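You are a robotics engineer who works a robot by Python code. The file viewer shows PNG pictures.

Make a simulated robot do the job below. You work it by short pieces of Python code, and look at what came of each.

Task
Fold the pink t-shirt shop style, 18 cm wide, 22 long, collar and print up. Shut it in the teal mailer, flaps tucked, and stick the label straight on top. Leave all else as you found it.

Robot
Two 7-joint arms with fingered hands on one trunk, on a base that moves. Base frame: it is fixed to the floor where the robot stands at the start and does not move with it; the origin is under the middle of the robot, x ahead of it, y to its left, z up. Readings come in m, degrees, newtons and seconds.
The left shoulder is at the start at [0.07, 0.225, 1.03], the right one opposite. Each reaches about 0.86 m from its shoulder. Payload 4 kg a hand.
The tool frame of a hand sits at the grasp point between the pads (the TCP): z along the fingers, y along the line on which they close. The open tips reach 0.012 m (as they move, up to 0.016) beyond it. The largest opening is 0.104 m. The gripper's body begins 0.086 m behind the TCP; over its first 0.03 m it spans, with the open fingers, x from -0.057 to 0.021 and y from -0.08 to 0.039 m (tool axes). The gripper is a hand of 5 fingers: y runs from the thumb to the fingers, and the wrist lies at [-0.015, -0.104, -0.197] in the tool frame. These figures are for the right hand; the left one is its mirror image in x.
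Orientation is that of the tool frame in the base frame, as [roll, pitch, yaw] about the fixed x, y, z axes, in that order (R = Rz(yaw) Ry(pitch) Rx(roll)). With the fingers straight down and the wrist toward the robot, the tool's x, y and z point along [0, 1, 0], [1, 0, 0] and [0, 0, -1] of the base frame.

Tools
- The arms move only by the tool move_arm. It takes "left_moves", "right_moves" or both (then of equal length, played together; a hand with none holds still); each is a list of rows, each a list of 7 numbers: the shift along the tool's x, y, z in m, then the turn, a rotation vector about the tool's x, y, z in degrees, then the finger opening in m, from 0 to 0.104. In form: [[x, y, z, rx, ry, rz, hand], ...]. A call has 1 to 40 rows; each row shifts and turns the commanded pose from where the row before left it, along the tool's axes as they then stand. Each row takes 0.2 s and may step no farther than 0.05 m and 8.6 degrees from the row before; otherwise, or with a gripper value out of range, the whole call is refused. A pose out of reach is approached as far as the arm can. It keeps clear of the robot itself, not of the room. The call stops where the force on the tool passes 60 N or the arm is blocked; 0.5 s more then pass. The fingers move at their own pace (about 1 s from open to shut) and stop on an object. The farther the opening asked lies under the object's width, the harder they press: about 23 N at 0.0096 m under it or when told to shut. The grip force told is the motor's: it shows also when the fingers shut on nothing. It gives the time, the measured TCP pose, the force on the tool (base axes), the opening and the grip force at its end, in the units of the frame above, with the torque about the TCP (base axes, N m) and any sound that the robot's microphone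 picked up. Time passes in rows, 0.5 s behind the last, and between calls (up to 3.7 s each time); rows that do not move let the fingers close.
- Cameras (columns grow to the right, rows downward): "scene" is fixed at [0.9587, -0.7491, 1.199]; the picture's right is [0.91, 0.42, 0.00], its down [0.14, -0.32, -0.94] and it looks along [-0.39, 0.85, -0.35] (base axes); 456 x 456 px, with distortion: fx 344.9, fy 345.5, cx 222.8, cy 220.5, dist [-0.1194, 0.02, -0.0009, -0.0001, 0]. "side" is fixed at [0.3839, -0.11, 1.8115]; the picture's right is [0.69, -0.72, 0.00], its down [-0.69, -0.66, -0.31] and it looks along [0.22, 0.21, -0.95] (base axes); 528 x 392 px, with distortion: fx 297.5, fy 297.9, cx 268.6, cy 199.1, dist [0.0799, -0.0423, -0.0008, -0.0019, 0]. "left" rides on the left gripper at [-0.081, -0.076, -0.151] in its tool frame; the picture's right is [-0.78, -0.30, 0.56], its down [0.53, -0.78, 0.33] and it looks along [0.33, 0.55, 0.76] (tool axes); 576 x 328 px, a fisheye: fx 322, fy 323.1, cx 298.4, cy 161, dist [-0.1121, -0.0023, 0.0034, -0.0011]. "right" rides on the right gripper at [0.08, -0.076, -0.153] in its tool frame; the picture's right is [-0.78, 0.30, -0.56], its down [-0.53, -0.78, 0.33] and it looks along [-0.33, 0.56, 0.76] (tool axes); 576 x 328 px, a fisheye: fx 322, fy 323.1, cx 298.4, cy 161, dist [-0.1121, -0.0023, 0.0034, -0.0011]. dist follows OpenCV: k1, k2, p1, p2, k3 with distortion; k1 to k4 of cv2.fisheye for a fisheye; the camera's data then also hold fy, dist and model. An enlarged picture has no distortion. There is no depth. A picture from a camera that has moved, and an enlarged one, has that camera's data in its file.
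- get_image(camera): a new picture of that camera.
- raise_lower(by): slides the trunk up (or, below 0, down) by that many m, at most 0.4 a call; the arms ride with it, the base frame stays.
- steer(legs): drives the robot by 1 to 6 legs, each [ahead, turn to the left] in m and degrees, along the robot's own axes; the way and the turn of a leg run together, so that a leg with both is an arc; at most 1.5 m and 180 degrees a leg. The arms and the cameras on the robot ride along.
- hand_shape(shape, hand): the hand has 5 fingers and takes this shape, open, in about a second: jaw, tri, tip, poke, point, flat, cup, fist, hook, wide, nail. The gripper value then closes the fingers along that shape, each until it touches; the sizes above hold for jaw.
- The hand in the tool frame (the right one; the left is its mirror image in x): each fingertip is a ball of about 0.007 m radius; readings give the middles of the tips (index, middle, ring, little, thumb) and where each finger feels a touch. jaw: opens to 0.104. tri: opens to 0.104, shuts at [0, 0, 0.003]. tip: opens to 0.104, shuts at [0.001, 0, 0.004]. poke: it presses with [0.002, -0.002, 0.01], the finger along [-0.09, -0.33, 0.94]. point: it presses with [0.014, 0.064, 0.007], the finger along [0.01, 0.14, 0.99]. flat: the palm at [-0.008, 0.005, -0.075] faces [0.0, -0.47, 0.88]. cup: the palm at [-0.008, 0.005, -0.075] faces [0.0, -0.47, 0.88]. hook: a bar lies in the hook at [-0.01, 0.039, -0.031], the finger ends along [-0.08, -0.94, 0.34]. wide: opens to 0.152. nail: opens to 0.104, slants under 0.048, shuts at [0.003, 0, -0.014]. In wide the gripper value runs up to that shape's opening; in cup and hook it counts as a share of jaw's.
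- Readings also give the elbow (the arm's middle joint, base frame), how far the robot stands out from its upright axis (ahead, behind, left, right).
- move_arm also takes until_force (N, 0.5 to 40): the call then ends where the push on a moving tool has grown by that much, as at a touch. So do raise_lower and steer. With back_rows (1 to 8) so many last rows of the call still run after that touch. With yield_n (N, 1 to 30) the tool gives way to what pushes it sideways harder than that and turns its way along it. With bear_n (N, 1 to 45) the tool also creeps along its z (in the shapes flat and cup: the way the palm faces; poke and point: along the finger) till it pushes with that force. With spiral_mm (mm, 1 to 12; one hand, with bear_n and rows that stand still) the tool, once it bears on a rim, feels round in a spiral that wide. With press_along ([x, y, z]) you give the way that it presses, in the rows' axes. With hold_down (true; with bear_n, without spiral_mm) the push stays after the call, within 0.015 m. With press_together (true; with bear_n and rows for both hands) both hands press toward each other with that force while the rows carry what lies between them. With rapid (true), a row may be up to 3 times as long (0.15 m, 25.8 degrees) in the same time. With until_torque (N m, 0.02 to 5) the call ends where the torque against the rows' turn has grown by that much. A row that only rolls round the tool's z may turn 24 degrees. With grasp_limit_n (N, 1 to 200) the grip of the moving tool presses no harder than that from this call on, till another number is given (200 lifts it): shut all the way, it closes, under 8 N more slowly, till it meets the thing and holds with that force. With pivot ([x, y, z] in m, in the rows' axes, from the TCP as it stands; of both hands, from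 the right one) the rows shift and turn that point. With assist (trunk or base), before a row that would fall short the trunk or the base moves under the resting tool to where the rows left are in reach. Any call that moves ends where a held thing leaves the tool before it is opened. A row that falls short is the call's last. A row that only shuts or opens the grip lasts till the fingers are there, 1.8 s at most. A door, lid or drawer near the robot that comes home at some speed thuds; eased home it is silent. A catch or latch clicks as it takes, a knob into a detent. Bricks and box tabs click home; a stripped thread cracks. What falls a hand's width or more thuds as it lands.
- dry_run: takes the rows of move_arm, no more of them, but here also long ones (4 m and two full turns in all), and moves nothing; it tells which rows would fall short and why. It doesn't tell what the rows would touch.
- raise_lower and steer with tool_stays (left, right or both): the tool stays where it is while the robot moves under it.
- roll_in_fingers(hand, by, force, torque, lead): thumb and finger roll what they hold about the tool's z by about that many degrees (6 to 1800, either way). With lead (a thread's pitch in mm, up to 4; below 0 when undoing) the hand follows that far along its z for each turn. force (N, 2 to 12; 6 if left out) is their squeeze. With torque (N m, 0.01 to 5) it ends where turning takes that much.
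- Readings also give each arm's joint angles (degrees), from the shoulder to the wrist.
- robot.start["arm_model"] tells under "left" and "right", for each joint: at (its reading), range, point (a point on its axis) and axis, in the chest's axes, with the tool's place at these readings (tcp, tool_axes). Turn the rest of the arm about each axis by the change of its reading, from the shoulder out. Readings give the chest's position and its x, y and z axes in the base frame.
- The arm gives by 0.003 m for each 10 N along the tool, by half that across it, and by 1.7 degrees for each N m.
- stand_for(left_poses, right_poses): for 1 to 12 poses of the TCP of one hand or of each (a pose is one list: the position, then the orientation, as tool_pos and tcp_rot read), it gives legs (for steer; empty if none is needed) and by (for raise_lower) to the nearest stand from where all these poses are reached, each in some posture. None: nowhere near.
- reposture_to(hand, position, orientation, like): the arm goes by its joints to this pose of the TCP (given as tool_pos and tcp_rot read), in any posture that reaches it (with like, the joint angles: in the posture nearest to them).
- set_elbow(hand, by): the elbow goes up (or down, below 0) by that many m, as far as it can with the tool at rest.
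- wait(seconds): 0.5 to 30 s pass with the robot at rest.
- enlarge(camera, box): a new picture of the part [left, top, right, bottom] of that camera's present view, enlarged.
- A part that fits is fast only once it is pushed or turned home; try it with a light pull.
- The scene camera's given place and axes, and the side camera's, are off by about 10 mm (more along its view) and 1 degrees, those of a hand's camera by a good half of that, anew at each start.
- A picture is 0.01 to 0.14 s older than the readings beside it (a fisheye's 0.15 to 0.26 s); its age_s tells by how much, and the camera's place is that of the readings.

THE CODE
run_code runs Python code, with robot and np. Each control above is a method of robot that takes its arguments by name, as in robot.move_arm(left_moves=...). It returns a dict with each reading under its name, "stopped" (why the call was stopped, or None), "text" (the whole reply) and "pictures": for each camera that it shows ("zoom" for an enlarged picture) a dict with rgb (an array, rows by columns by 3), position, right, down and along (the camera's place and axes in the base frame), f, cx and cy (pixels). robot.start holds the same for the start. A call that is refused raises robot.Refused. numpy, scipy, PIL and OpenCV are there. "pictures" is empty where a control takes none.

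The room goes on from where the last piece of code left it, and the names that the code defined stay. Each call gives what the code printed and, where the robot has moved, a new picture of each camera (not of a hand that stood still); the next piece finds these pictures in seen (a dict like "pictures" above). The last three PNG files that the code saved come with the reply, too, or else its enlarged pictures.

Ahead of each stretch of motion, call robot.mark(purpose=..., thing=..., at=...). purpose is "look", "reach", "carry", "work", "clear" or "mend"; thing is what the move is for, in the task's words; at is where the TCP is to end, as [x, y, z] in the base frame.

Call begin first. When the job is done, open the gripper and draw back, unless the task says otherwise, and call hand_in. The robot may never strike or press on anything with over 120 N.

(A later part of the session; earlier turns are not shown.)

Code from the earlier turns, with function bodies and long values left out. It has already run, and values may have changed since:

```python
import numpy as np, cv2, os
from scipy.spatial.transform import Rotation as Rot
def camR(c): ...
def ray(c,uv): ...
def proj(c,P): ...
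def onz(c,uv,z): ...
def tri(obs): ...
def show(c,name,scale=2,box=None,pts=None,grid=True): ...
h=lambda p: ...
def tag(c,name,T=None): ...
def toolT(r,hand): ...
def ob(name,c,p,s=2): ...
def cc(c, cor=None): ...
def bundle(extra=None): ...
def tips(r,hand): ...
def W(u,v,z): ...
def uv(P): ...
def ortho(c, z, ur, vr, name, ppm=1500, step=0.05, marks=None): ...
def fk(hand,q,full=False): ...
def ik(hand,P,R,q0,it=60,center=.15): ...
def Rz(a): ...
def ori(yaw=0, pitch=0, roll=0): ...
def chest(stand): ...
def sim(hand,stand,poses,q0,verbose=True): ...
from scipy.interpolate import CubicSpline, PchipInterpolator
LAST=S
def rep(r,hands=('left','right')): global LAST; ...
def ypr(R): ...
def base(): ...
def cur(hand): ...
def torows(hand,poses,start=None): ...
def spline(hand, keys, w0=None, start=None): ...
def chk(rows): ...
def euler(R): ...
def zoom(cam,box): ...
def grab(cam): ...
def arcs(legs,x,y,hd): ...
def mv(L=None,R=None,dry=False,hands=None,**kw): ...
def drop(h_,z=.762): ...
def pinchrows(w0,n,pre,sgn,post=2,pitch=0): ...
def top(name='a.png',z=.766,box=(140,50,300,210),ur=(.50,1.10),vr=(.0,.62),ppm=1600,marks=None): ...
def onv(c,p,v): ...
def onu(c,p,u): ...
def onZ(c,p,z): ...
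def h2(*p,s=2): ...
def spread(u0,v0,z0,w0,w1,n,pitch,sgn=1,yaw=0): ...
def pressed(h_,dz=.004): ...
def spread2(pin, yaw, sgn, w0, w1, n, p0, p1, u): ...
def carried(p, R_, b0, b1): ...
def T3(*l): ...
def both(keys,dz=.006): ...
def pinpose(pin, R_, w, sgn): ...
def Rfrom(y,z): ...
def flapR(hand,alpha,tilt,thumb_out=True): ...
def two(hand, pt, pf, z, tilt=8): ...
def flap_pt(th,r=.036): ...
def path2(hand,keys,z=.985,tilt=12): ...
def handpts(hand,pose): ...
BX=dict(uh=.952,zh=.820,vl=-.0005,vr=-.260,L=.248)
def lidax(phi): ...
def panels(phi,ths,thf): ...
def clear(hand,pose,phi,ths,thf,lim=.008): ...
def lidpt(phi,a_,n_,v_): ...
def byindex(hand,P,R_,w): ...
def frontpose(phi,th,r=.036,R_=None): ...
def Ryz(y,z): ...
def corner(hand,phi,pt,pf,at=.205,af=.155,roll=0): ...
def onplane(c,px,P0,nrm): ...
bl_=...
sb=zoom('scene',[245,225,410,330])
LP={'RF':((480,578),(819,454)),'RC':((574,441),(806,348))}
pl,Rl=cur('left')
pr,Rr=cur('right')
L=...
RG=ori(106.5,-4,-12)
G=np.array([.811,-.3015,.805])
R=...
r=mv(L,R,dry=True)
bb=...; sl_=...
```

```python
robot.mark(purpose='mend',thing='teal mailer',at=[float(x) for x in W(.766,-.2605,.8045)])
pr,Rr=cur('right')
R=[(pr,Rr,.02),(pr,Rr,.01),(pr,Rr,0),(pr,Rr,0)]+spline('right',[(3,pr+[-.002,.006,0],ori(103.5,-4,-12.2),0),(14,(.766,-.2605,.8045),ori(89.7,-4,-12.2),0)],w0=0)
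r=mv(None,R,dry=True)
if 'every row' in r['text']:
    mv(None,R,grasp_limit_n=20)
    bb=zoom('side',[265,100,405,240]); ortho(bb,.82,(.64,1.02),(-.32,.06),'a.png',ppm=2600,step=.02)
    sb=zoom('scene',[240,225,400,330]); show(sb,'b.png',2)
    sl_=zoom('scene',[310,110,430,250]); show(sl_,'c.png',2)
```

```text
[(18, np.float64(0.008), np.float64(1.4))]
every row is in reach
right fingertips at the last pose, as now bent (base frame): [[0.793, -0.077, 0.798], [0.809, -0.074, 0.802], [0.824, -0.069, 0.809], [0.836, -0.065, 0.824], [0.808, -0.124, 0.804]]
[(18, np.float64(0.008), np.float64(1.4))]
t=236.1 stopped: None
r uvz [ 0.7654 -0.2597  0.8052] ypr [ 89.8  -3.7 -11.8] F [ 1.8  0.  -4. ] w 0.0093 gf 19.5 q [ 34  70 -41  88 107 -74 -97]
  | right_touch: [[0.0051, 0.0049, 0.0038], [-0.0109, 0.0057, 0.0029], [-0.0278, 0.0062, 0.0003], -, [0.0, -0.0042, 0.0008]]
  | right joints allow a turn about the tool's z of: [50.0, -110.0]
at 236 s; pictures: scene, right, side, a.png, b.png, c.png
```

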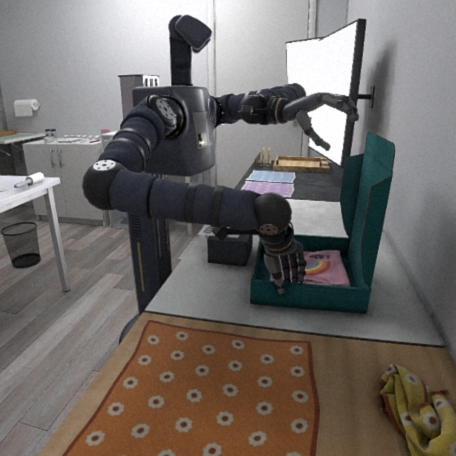

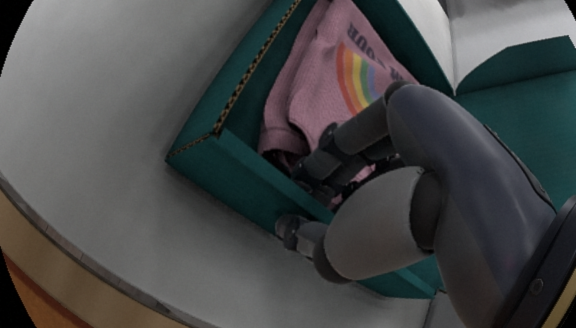

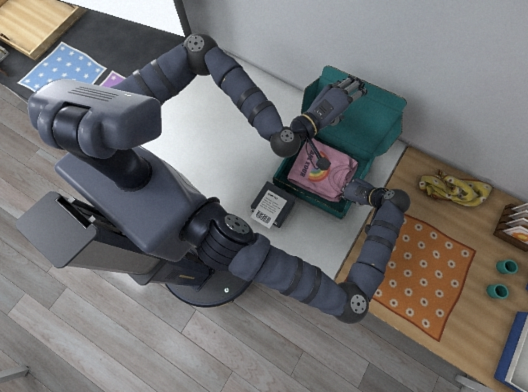

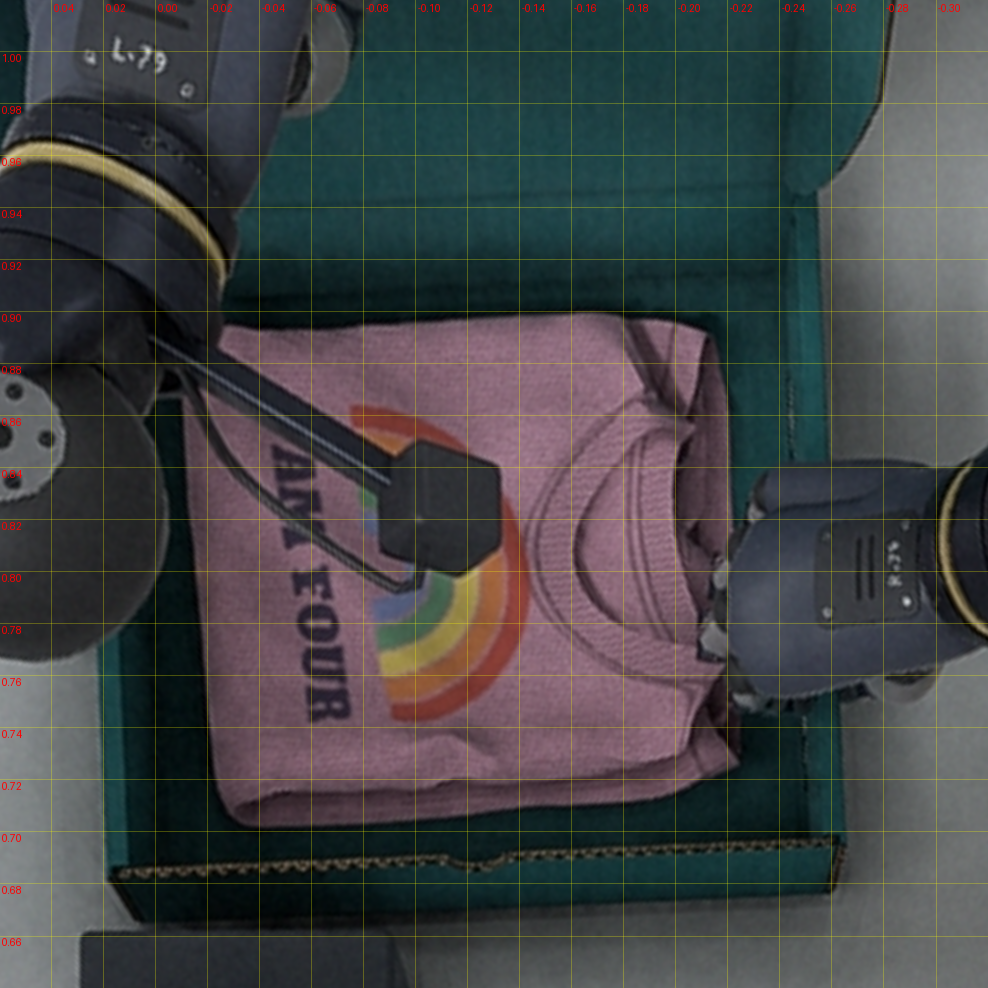

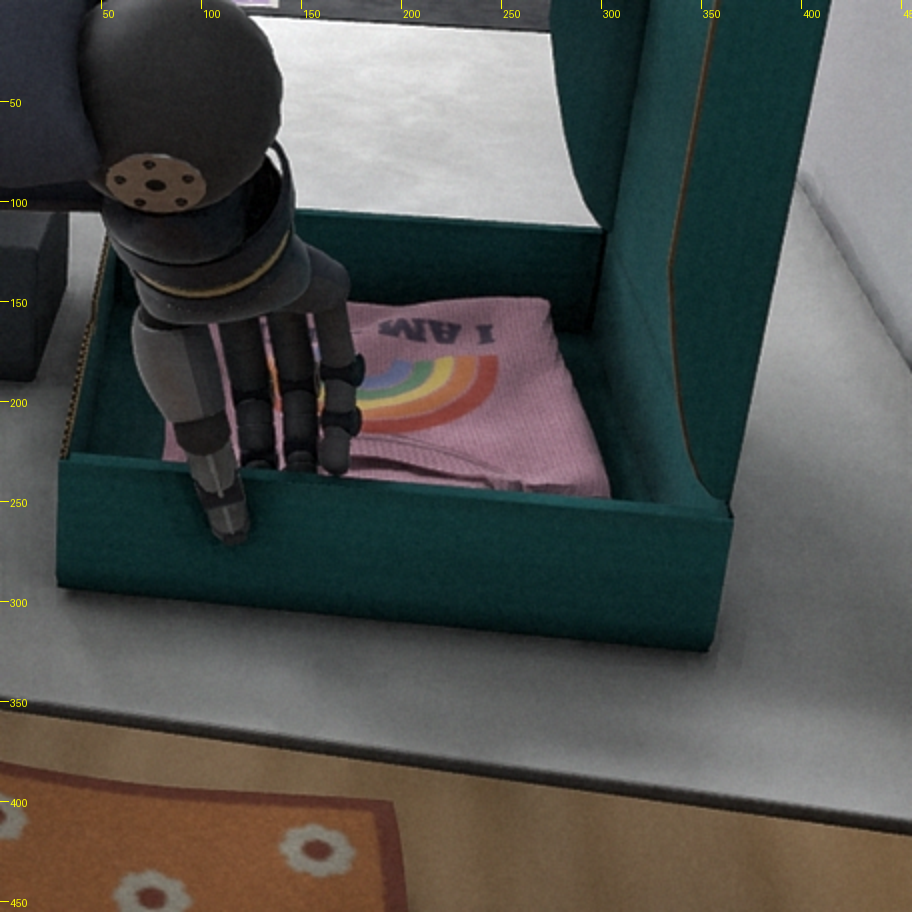

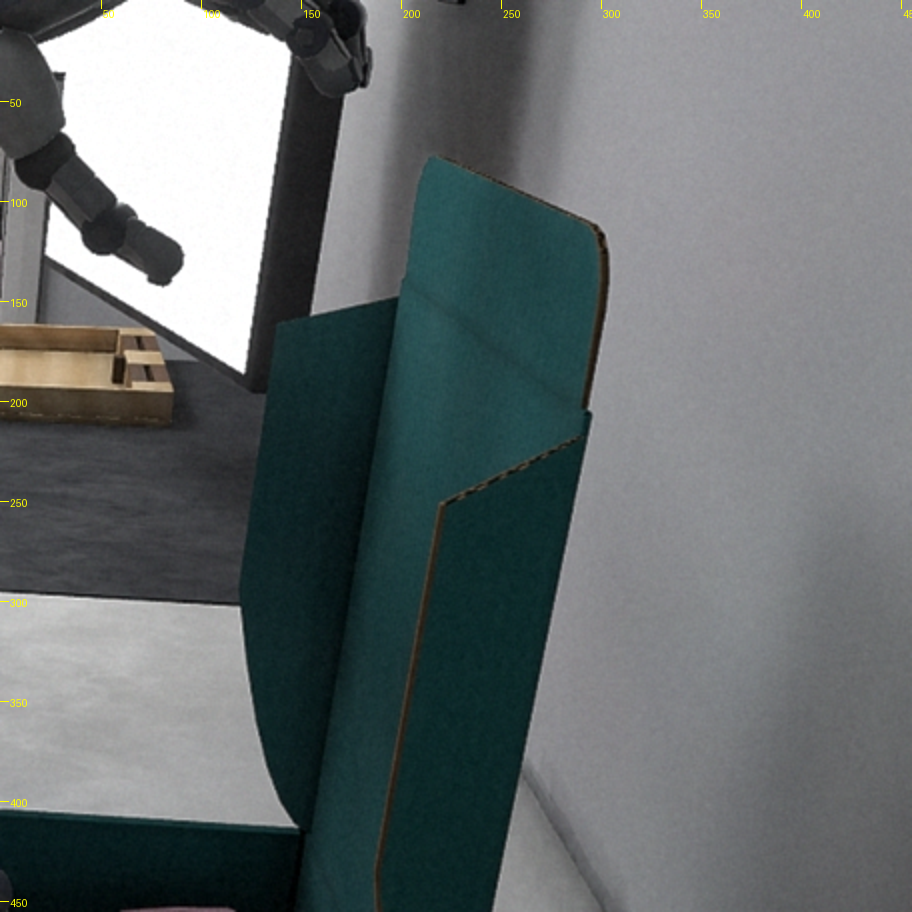

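```python
BX.update(uh=.957,vl=.0045,vr=-.255)
vA=-.115
def crease(pf,pt,phi=90,yaw=-15):
    al=np.degrees(np.arctan2(pf[0]-pt[0],pf[1]-pt[1])); D=np.hypot(pf[0]-pt[0],pf[1]-pt[1])
    return byindex('left',lidpt(phi,BX['L']+pf[1],pf[0],vA),ori(yaw,180-phi-al,0),D-.014)
KC=[(5,(-.02,.088),(-.058,.012),0),(9,(.026,.062),(-.012,-.006),0),(12,(.020,.042),(-.009,-.009),0),(15,(.0,.040),(-.009,-.014),20),(19,flap_pt(55),(-.009,-.042),60),(23,flap_pt(90,.035),(-.028,-.055),90),(27,flap_pt(120,.034),(-.05,-.07),120)]
L=spline('left',[(n,*crease(a,c)) for n,a,c,_ in KC])
for n,a,c,th in KC: print(n,L[n-1][0].round(3),ypr(L[n-1][1]).round(),round(L[n-1][2],3),clear('left',L[n-1],90,62,th))
R=spline('right',[(4,(.771,-.26,.8045),ori(87.2,-3.7,-11.8),0)],w0=0); R+=[R[-1]]*(len(L)-4)
r=mv(L,R,dry=True)
_=sim('left',base(),[(L[i][0],L[i][1]) for i in (8,14,18,22,26)],np.array(LAST['left_joint angles']))
```

```text
5 [ 0.917 -0.103  1.12 ] [-15.  63.   0.] 0.071 []
9 [ 0.963 -0.103  1.098] [-15.  61.  -0.] 0.064 ['thumb[0]-lid 1', 'thumb[0]-front 3']
12 [ 0.961 -0.105  1.086] [-15.  60.  -0.] 0.045 ['index[4]-front 3', 'middle[7]-front 6', 'little[3]-front 6', 'thumb[0]-lid -1', 'thumb[0]-front 3']
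15 [ 0.95  -0.107  1.082] [-15.  81.   0.] 0.041 ['index[5]-front -4', 'middle[7]-front -2', 'ring[7]-front -1', 'little[3]-front -4', 'thumb[0]-lid -0', 'thumb[0]-front 8']
19 [ 0.938 -0.11   1.061] [165.  78. 180.] 0.058 ['index[5]-front -2', 'middle[7]-front -2', 'ring[7]-front -3', 'little[4]-front -6', 'thumb[0]-lid 0']
23 [ 0.923 -0.109  1.045] [165.  84. 180.] 0.051 ['index[0]-front 1', 'middle[0]-front 1', 'ring[0]-front 1', 'little[0]-front -0']
27 [ 0.913 -0.106  1.03 ] [-15.  76.   0.] 0.05 ['index[0]-front 1', 'middle[0]-front -1', 'ring[0]-front -0', 'little[0]-front 7']
[(27, np.float64(0.016), np.float64(13.9)), (27, np.float64(0.001), np.float64(0.7))]
left hand would fall short: row 20 (row 20: the arm would meet the robot's body; short by 0.007 m and 2.0 degrees; another posture of the arm reaches the last pose; with assist the robot looks for a place from which the rows are in reach)
left fingertips at the last pose, as now bent (base frame): [[0.93, 0.075, 1.069], [0.93, 0.092, 1.069], [0.928, 0.109, 1.07], [0.917, 0.124, 1.073], [0.908, 0.082, 0.987]]
right fingertips at the last pose, as now bent (base frame): [[0.803, -0.089, 0.799], [0.818, -0.086, 0.803], [0.832, -0.082, 0.809], [0.845, -0.081, 0.824], [0.81, -0.107, 0.804]]
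l [ 0.96 -0.1   1.1 ] [ 78 -11 -82  75 -21 -77  85] err 0.000 0.0 elb [0.75 0.28 1.07]
l [ 0.95 -0.11  1.08] [ 62 -13 -79  69 -60 -71  94] err 0.000 0.0 elb [0.71 0.27 0.99]
l [ 0.94 -0.11  1.06] [ 56 -20 -82  47 -91 -77 118] err 0.000 0.0 elb [0.68 0.24 0.97]
l [ 0.92 -0.11  1.05] [ 53 -17 -80  56 -88 -74 111] err 0.000 0.0 elb [0.68 0.25 0.95]
l [ 0.91 -0.11  1.03] [ 50 -14 -76  74 -65 -70  88] err 0.000 0.0 elb [0.68 0.27 0.94]
at 236 s; pictures: scene, side
```

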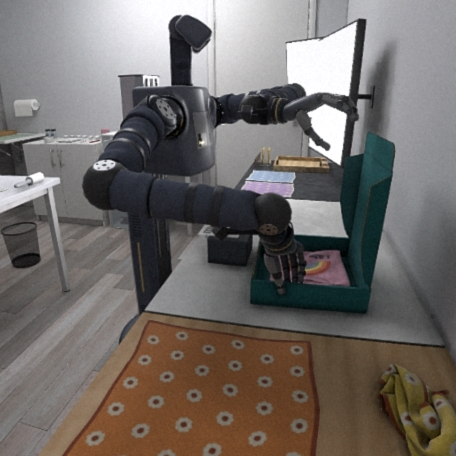

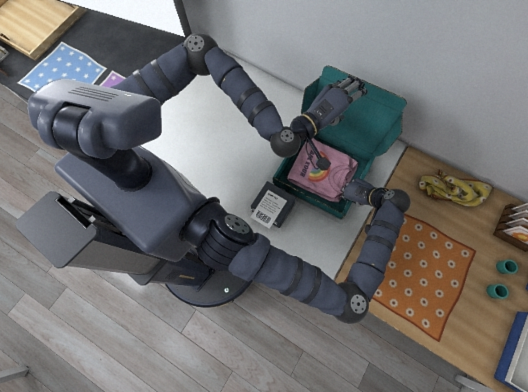

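```python
def spl(hand,keys,w0=None,start=None):
    p,R=start or cur(hand); w0=min(.104,LAST[hand+'_grip_width']) if w0 is None else w0
    t=[0]+[k[0] for k in keys]; P=np.array([p]+[k[1] for k in keys],float); ws=[w0]+[k[3] for k in keys]; Rs=[R]+[k[2] for k in keys]
    M=Rot.from_matrix(np.array(Rs)).mean().as_matrix(); Y=np.array([Rot.from_matrix(M.T@r).as_rotvec() for r in Rs])
    n=np.arange(1,t[-1]+1); Pp=PchipInterpolator(t,P)(n); Yp=PchipInterpolator(t,Y)(n); Wp=np.interp(n,t,ws)
    return [(Pp[i],M@Rot.from_rotvec(Yp[i]).as_matrix(),float(Wp[i])) for i in range(len(n))]
def ok(L,R):
    r=mv(L,R,dry=True)
    return 'every row' in r['text'] and all(chk(torows(h_,x) if isinstance(x[0],tuple) else x)[2]<8.5 for h_,x in (('left',L),('right',R)) if x is not None)
vA=-.085
KC=[(5,(-.02,.088),(-.058,.012),0),(9,(.026,.062),(-.012,-.006),0),(12,(.020,.042),(-.009,-.009),0),(16,(.0,.040),(-.009,-.014),20),(20,flap_pt(52),(-.009,-.046),60),(24,flap_pt(90,.036),(-.034,-.055),90),(28,flap_pt(120,.035),(-.053,-.07),120)]
L=spl('left',[(n,*crease(a,c)) for n,a,c,_ in KC])
R=spl('right',[(4,(.771,-.26,.8045),ori(87.2,-3.7,-11.8),0)],w0=0); R+=[R[-1]]*(len(L)-4)
if ok(L,R):
    robot.mark(purpose='work',thing='teal mailer front flap',at=[float(x) for x in W(*L[-1][0])])
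    mv(L[:20],R[:20]); REST=L[20:]
    sl_=zoom('scene',[310,110,430,250]); show(sl_,'a.png',2)
    bl_=zoom('side',[265,55,425,235]); show(bl_,'b.png',2)
```

```text
[(28, np.float64(0.016), np.float64(6.6)), (28, np.float64(0.001), np.float64(0.7))]
every row is in reach
left fingertips at the last pose, as now bent (base frame): [[0.923, 0.104, 1.069], [0.924, 0.121, 1.069], [0.921, 0.138, 1.07], [0.91, 0.152, 1.073], [0.899, 0.111, 0.987]]
right fingertips at the last pose, as now bent (base frame): [[0.803, -0.089, 0.799], [0.818, -0.086, 0.803], [0.832, -0.082, 0.809], [0.845, -0.081, 0.824], [0.81, -0.107, 0.804]]
[(20, np.float64(0.016), np.float64(6.6)), (20, np.float64(0.001), np.float64(0.7))]
t=240.6 stopped: None
l uvz [ 0.9376 -0.0794  1.0627] ypr [167.2  80.3 177.6] F [ 1.1  2.1 10. ] w 0.0672 gf 9.2 q [ 63 -12 -94  60 -74 -84 113]
r uvz [ 0.7713 -0.2604  0.8051] ypr [ 87.2  -3.8 -12. ] F [ 0.8 -1.3 -1.5] w 0.0096 gf 19.5 q [ 34  69 -41  88 106 -72 -94]
  | left_touch: [[-0.0059, 0.0401, -0.0063], -, [0.0302, 0.0426, -0.0157], [0.0429, 0.0416, -0.0213], -]
  | right_touch: [[0.007, 0.0051, 0.0027], [-0.0115, 0.0061, 0.003], [-0.0283, 0.0074, 0.0002], -, [0.0013, -0.0054, 0.0004]]
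  | left joints allow a turn about the tool's z of: [140.0, -10.0]
  | right joints allow a turn about the tool's z of: [50.0, -110.0]
at 241 s; pictures: scene, right, left, side, a.png, b.png
```

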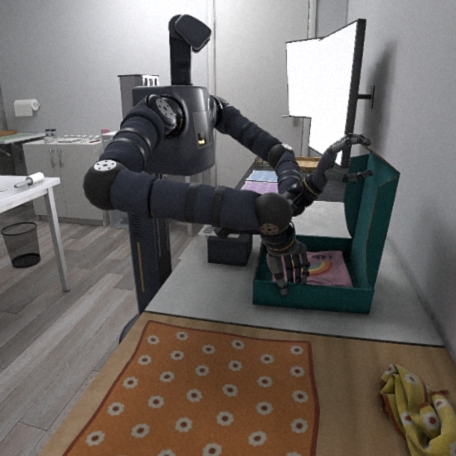

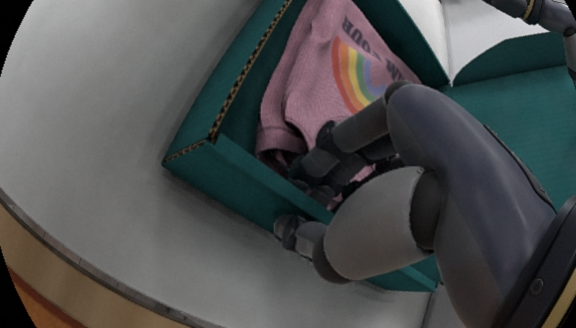

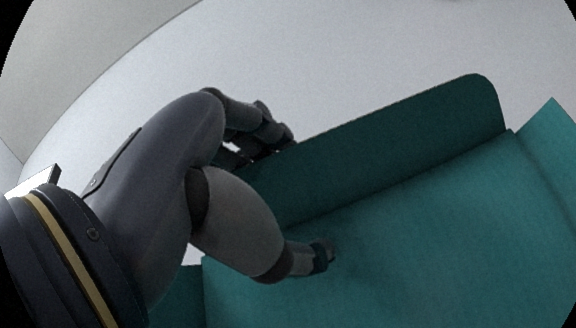

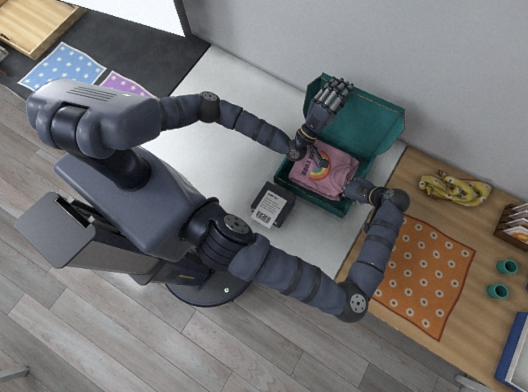

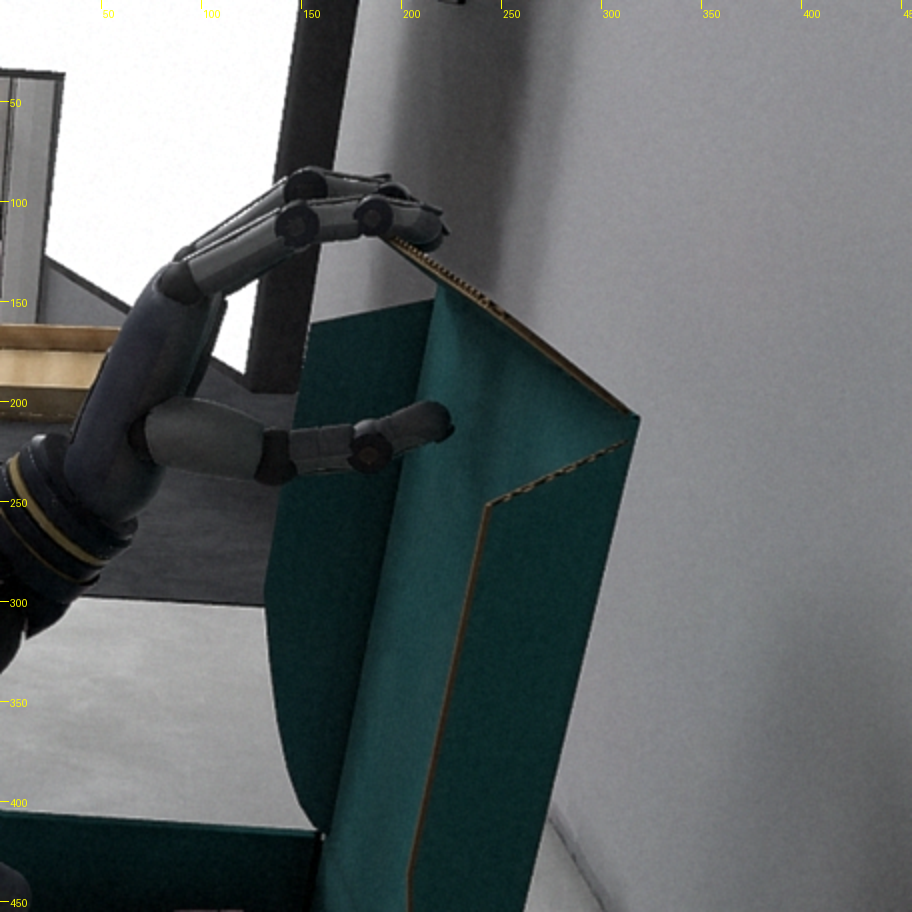

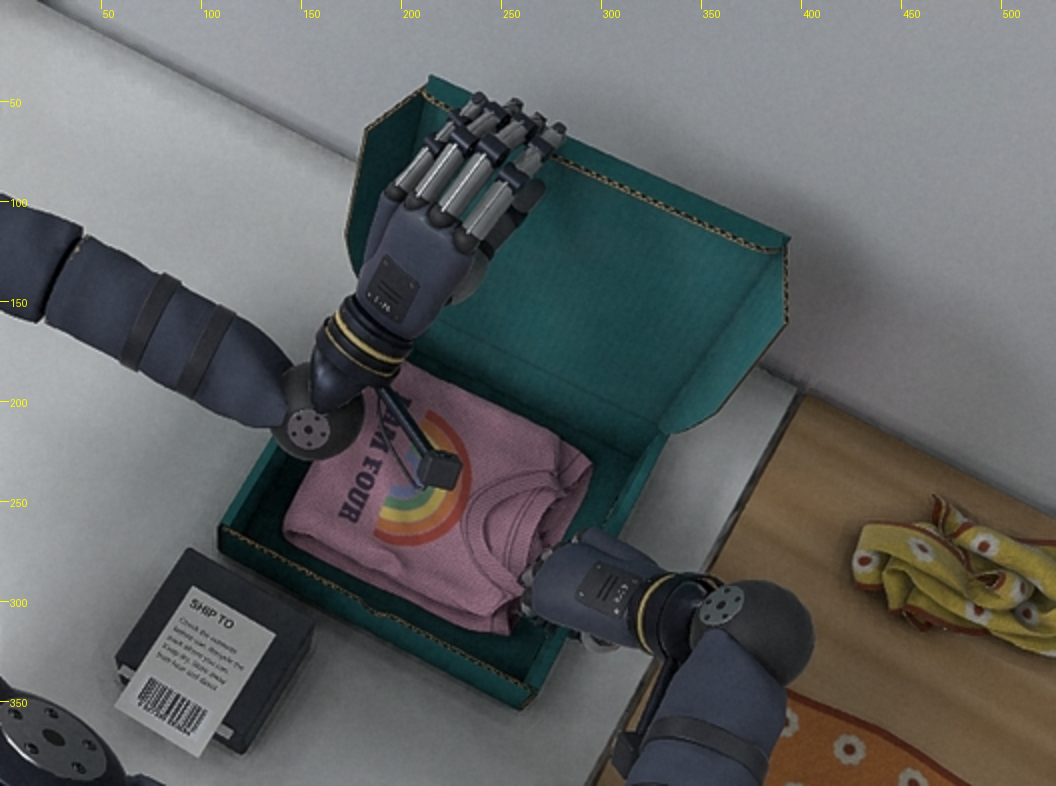

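```python
keys=[(4,*crease(flap_pt(88,.038),(-.036,-.056))),(8,*crease(flap_pt(118,.037),(-.055,-.072))),(10,*crease(flap_pt(118,.037),(-.055,-.072))),(13,*crease(flap_pt(88,.038),(-.06,-.047),phi=88))]
L=spl('left',keys,w0=.062)
if ok(L,None):
    robot.mark(purpose='work',thing='teal mailer front flap',at=[float(x) for x in W(*L[-1][0])])
    mv(L,None,hands=('left','right'))
    sl_=zoom('scene',[310,110,430,250]); show(sl_,'a.png',2)
    bl_=zoom('side',[265,55,425,235]); show(bl_,'b.png',2)
```

```text
[(13, np.float64(0.012), np.float64(5.6))]
every row is in reach
left fingertips at the last pose, as now bent (base frame): [[0.914, 0.102, 1.084], [0.913, 0.119, 1.08], [0.911, 0.136, 1.083], [0.9, 0.151, 1.096], [0.888, 0.108, 1.01]]
[(13, np.float64(0.012), np.float64(5.6))]
t=244.1 stopped: None
l uvz [ 0.899  -0.0762  1.0477] ypr [-14.1  71.4  -0.9] F [1.5 0.1 3.7] w 0.048 gf 0.2 q [ 62  -8 -86  87 -46 -84  87]
r uvz [ 0.7711 -0.2605  0.805 ] ypr [ 87.2  -3.8 -11.9] F [-0.4 -0.4 -2.8] w 0.0099 gf 20.4 q [ 34  69 -41  88 106 -72 -95]
  | left_touch: [[-0.0058, 0.027, 0.0057], [0.0109, 0.0268, 0.0059], -, -, -]
  | right_touch: [[0.0053, 0.0047, 0.0032], [-0.0116, 0.0062, 0.0034], [-0.0281, 0.0068, 0.0009], -, [0.0008, -0.0051, 0.0008]]
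  | left joints allow a turn about the tool's z of: [120.0, -20.0]
at 244 s; pictures: scene, left, side, a.png, b.png
```

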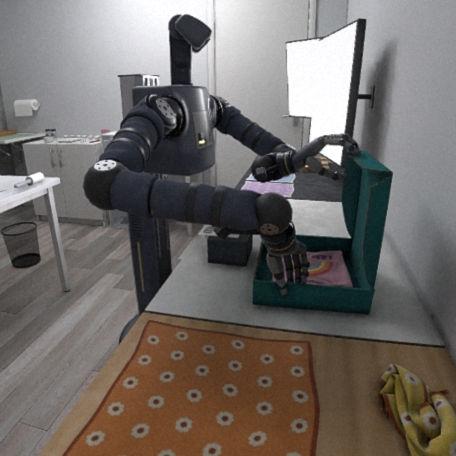

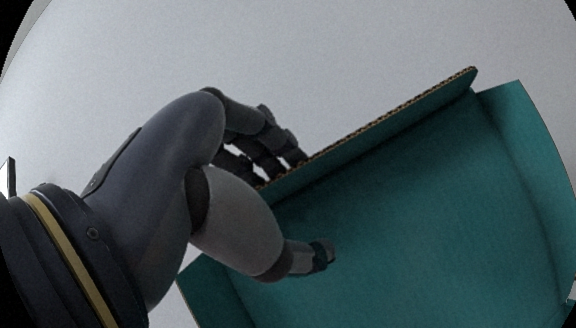

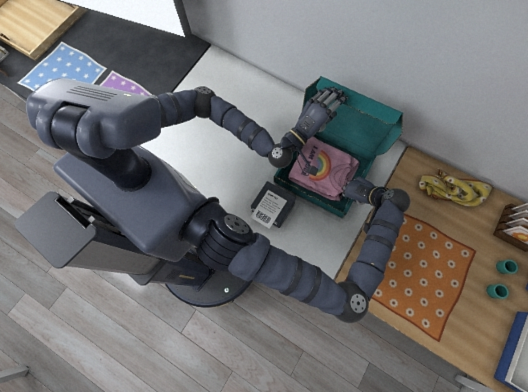

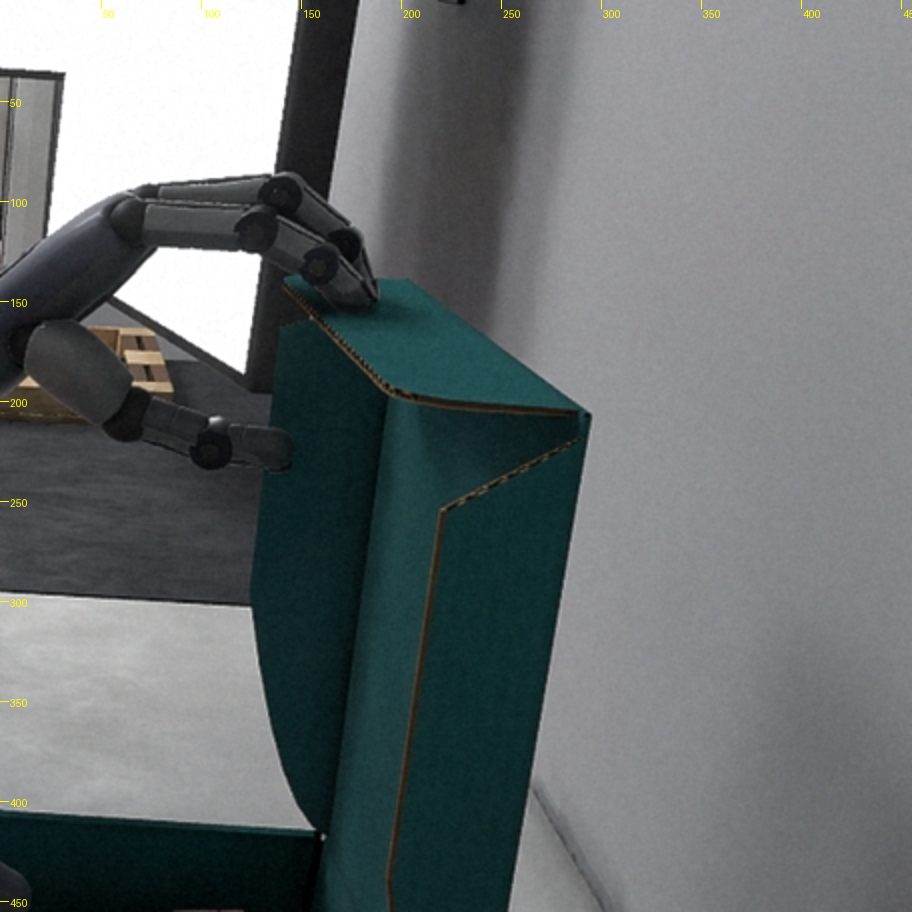

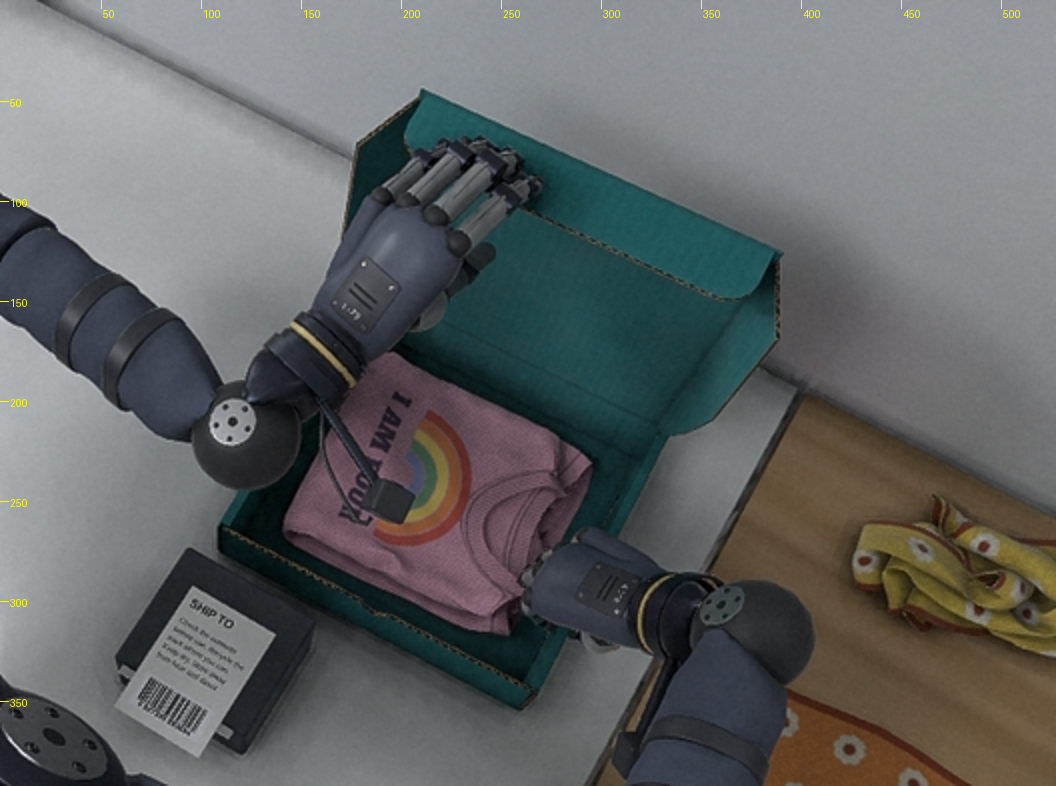

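```python
LP={'RF':((442,510),(778,339)),'RC':((589,413),(782,253)),'LC':((408,280),(422,90))}
for k,(a,c) in LP.items(): print(k,T3((sl_,a,2),(bl_,c,2)))
print('idx',uv(tips(LAST,'left')[0]),'plan',lidpt(88,BX['L']+flap_pt(88,.038)[1],flap_pt(88,.038)[0],vA))
def tip_pose(phi,th,r,R_,w=.048):
    n_,a_=flap_pt(th,r); return byindex('left',lidpt(phi,BX['L']+a_,n_,vA),R_,w)
keys=[(3,*tip_pose(83,91,.037,ori(-15,68,0))),(8,*tip_pose(70,92,.035,ori(-18,58,2))),(13,*tip_pose(58,92,.034,ori(-22,48,6)))]
L=spl('left',keys,w0=.048)
pr,Rr=cur('right')
print(clear('right',(pr,Rr,.01),58,62,92,.03)); print(clear('left',L[-1],58,62,92))
print(ok(L,None)); _=sim('left',base(),[(L[i][0],L[i][1]) for i in (2,7,12)],np.array(LAST['left_joint angles']))
```

```text
RF (array([ 0.9158, -0.2696,  1.0446]), array([0.0004, 0.0004]))
RC (array([ 0.957 , -0.243 ,  1.0691]), array([0.0002, 0.0002]))
LC (array([0.9463, 0.0159, 1.0691]), array([0.0003, 0.0003]))
idx [ 0.9105 -0.0855  1.0761] plan [ 0.9103 -0.085   1.0778]
['index[0]-wallR 3', 'middle[0]-wallR 2', 'ring[0]-wallR 2', 'little[0]-wallR 4', 'thumb[0]-wallR 4', 'palm[7]-flapR 24']
['index[0]-front 1', 'middle[0]-front -0', 'ring[0]-front 2']
[(13, np.float64(0.013), np.float64(2.2))]
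every row is in reach
left fingertips at the last pose, as now bent (base frame): [[0.794, 0.077, 1.019], [0.796, 0.094, 1.02], [0.794, 0.11, 1.024], [0.788, 0.125, 1.034], [0.752, 0.09, 0.973]]
True
l [ 0.88 -0.08  1.04] [ 49 -10 -75  91 -54 -77  74] err 0.000 0.0 elb [0.68 0.29 0.93]
l [ 0.82 -0.07  1.03] [ 41 -13 -72 100 -50 -82  60] err 0.000 0.0 elb [0.64 0.28 0.91]
l [ 0.77 -0.07  1.  ] [ 34 -17 -72 104 -48 -87  50] err 0.000 0.0 elb [0.61 0.26 0.89]
at 244 s; pictures: scene, side
```

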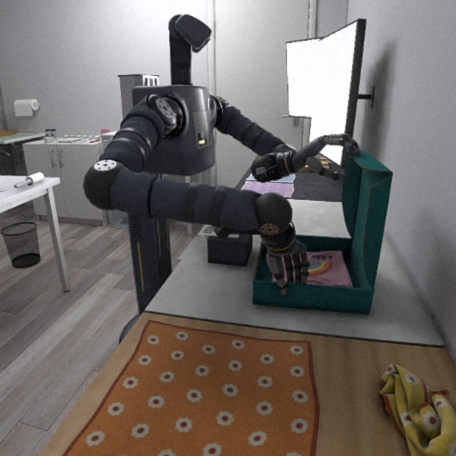

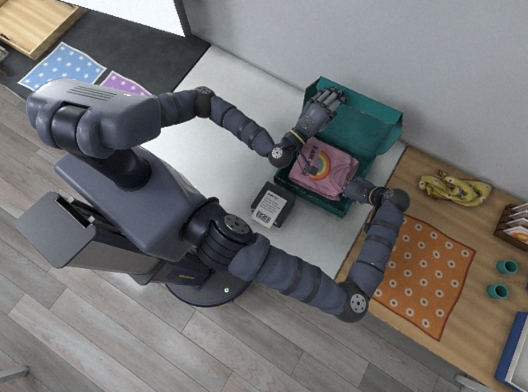

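```python
L=[(p+np.array([0,(p[0]-.899)*np.tan(np.radians(2.4)),0]),R_,w) for p,R_,w in L]
robot.mark(purpose='work',thing='teal mailer lid',at=[float(x) for x in W(*L[-1][0])])
mv(L,None,hands=('left','right'))
sl_=zoom('scene',[250,140,400,320]); show(sl_,'a.png',2)
bl_=zoom('side',[265,85,405,235]); show(bl_,'b.png',2)
```

```text
[(13, np.float64(0.013), np.float64(2.2))]
t=247.2 stopped: None
l uvz [ 0.769  -0.0772  1.0028] ypr [-22.   48.5   6. ] F [-1.   0.4  9.2] w 0.0464 gf 0.0 q [  55  -15  -85  103  -31 -102   67]
r uvz [ 0.7711 -0.2605  0.805 ] ypr [ 87.2  -3.8 -11.9] F [ 0.8 -0.9 -2.9] w 0.0099 gf 19.4 q [ 34  69 -41  88 106 -72 -94]
  | left_touch: [-, [0.0167, 0.0268, 0.0123], -, -, -]
  | right_touch: [[0.0051, 0.0048, 0.0033], [-0.0111, 0.0059, 0.0026], [-0.0279, 0.0065, 0.0009], -, [0.0009, -0.0049, 0.0003]]
  | left joints allow a turn about the tool's z of: [170.0, 0.0]
at 247 s; pictures: scene, left, side, a.png, b.png
```

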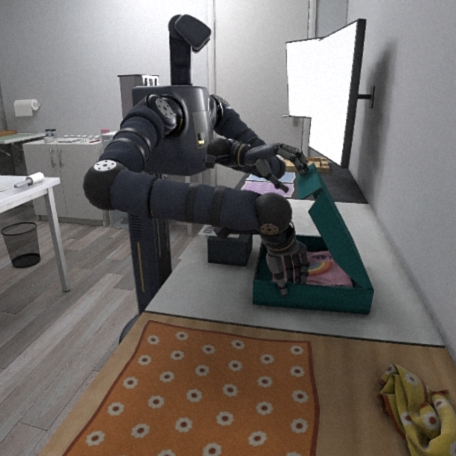

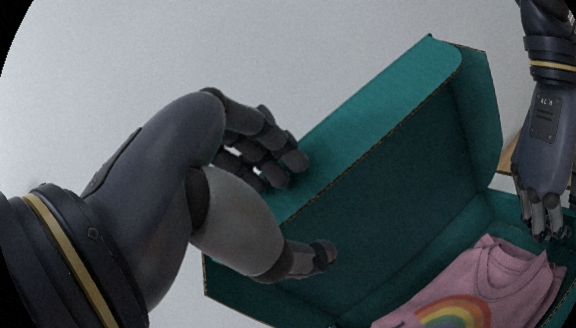

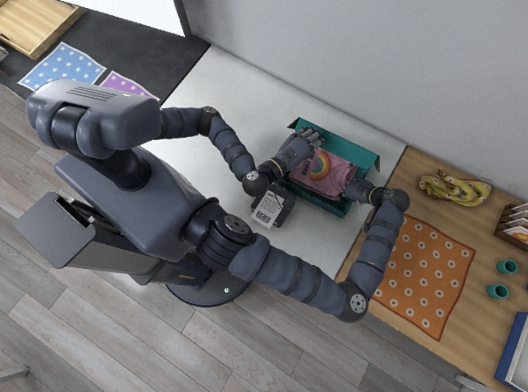

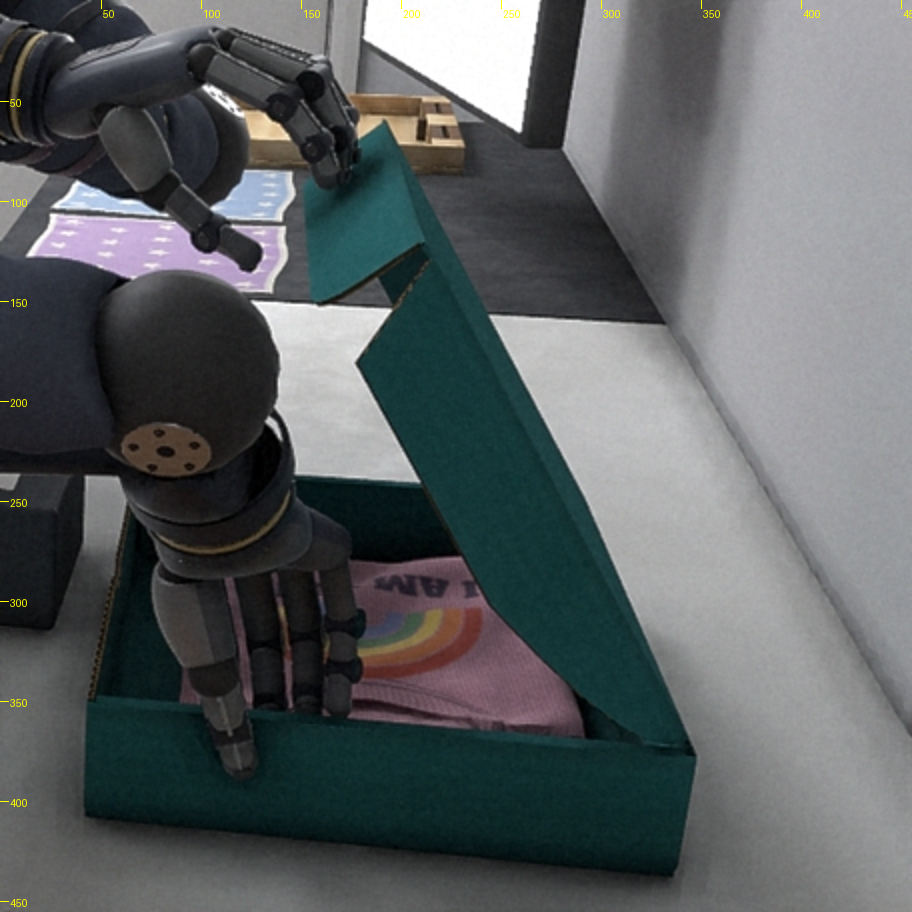

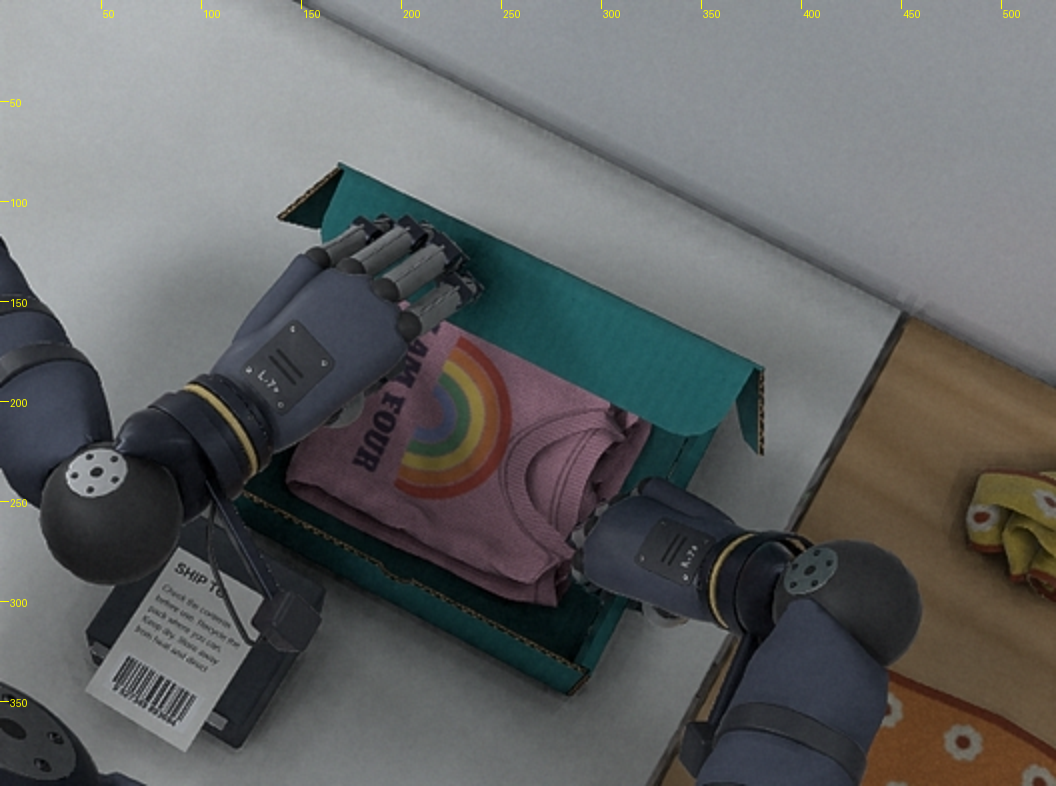

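```python
LP={'RF':((358,363),(760,453)),'RC':((424,243),(762,367)),'LC':((385,121),(341,163))}
Q={k:T3((sl_,a,2),(bl_,c,2)) for k,(a,c) in LP.items()}
for k in Q: print(k,Q[k])
for k,px,z in (('FR top',(90,700),.82),('RR top',(696,757),.82),('FR bot',(85,815),.76),('RR bot',(675,876),.76)):
    print(k,onZ(sl_,h2(px)[0],z).round(4))
print('FR',T3((sl_,(90,700),2),(bl_,(589,676),2)))
s3=zoom('scene',[335,265,385,305]); show(s3,'a.png',2)
zr=zoom('right',[380,30,576,260]); show(zr,'b.png',2)
```

```text
RF (array([ 0.8054, -0.2729,  0.99  ]), array([0.0005, 0.0005]))
RC (array([ 0.8275, -0.2472,  1.0332]), array([0.0005, 0.0005]))
LC (array([0.8171, 0.0101, 1.0337]), array([0.0004, 0.0004]))
FR top [[ 0.7015 -0.2629  0.82  ]]
RR top [[ 0.9562 -0.2553  0.82  ]]
FR bot [[ 0.7008 -0.2635  0.76  ]]
RR bot [[ 0.9563 -0.2543  0.76  ]]
FR (array([ 0.7011, -0.2651,  0.8209]), array([0.0008, 0.0008]))
at 247 s; pictures: a.png, b.png
```

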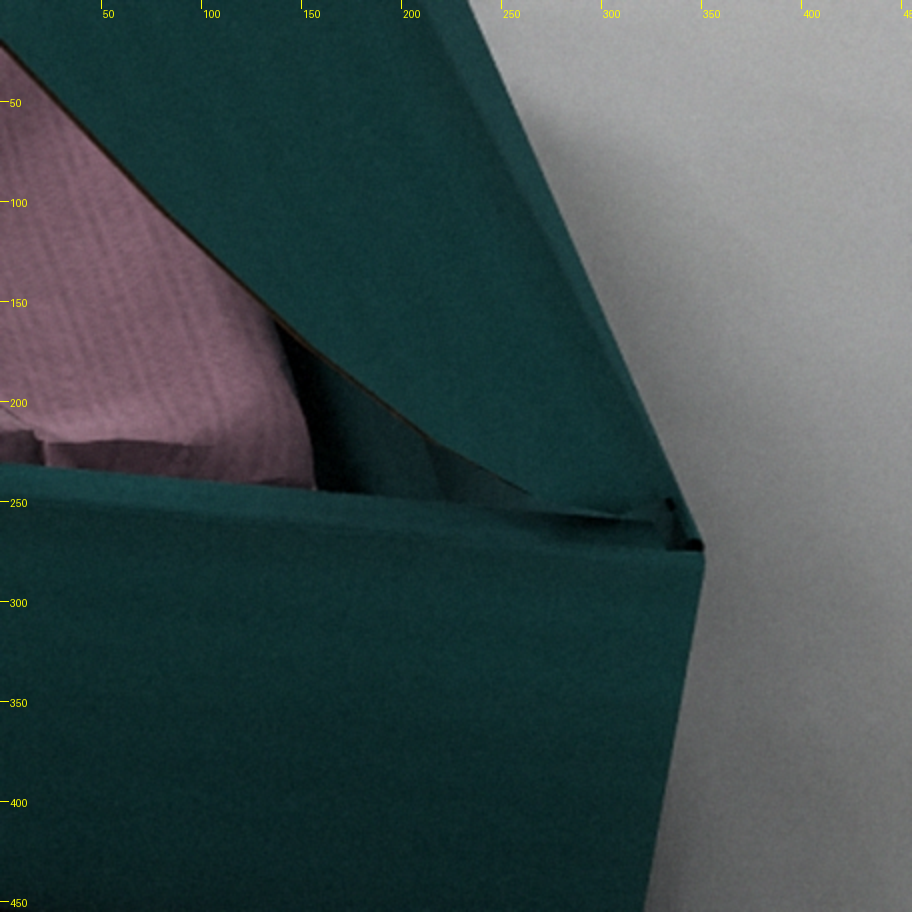

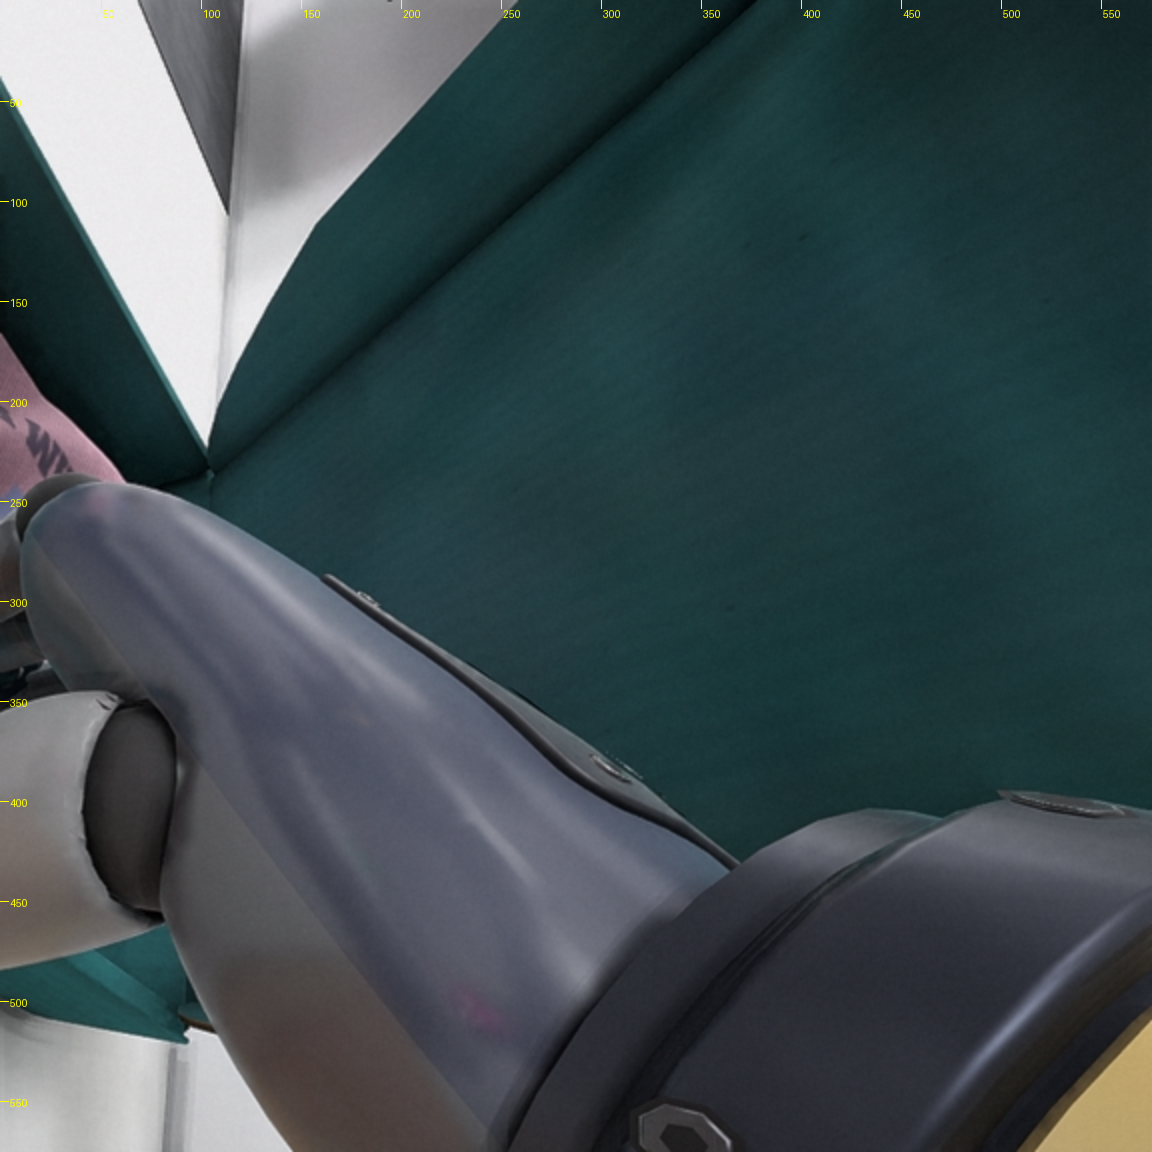

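```python
BX.update(uh=.9517,vl=.0162,vr=-.2428,L=.249,psi=2.3)
def _rot(pose,sg):
    p,R_,w=pose; c=np.array([BX['uh'],(BX['vl']+BX['vr'])/2,0]); M=Rz(sg*BX['psi'])
    return (c+M@(np.array(p)-c),M@R_,w)
toT=lambda pose:_rot(pose,1); toB=lambda pose:_rot(pose,-1)
PH=58.7
pr,Rr=cur('right')
cR=corner('right',PH,(-.030,.040),(.0125,-.036),roll=12)
preR=corner('right',PH,(-.030,.058),(.028,-.022),roll=12)
keys=[(2,pr,Rr,.03),(5,pr+[-.018,-.002,.034],ori(86,3,-12),.033),(9,(.765,-.32,.875),ori(75,2,-5),.06),(14,(.82,-.335,.95),ori(56,-10,15),.085),(18,*toT((preR[0]+[0,-.025,.004],preR[1],preR[2]))),(21,*toT(preR)),(24,*toT(cR))]
R=spl('right',keys,w0=.009)
for i,p in enumerate(R):
    c=clear('right',toB(p),PH,60,92,.008)
    if c: print(i+1,c)
print(ypr(R[-1][1]),R[-1][0],R[-1][2],R[-4][2]); print(ok(None,R))
```

```text
1 ['index[0]-wallR 3', 'middle[0]-wallR 2', 'ring[0]-wallR 1', 'little[0]-wallR 2']
2 ['middle[0]-wallR 7', 'ring[0]-wallR 6', 'little[0]-wallR 7']
3 ['middle[0]-wallR 7', 'ring[0]-wallR 6']
10 ['little[11]-flapR 6']
11 ['middle[11]-flapR 7', 'ring[11]-flapR 7']
12 ['index[11]-flapR -3', 'middle[9]-flapR 7']
13 ['index[5]-flapR 4']
24 ['index[0]-lid 2', 'middle[0]-lid 5']
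[ 52.9616 -11.864   34.837 ] [ 0.8577 -0.2494  0.9717] 0.08641040782707737 0.09674294559925697
[(24, np.float64(0.022), np.float64(7.4))]
right hand would fall short: row 17 (row 17: joint 4, 6 at its end (1 is at the shoulder); short by 0.011 m and 3.0 degrees; another posture of the arm reaches the last pose; with assist the robot looks for a place from which the rows are in reach)
right fingertips at the last pose, as now bent (base frame): [[0.889, -0.059, 0.97], [0.901, -0.065, 0.961], [0.914, -0.072, 0.953], [0.931, -0.082, 0.955], [0.885, -0.078, 0.972]]
False
at 247 s; pictures: scene, side
```

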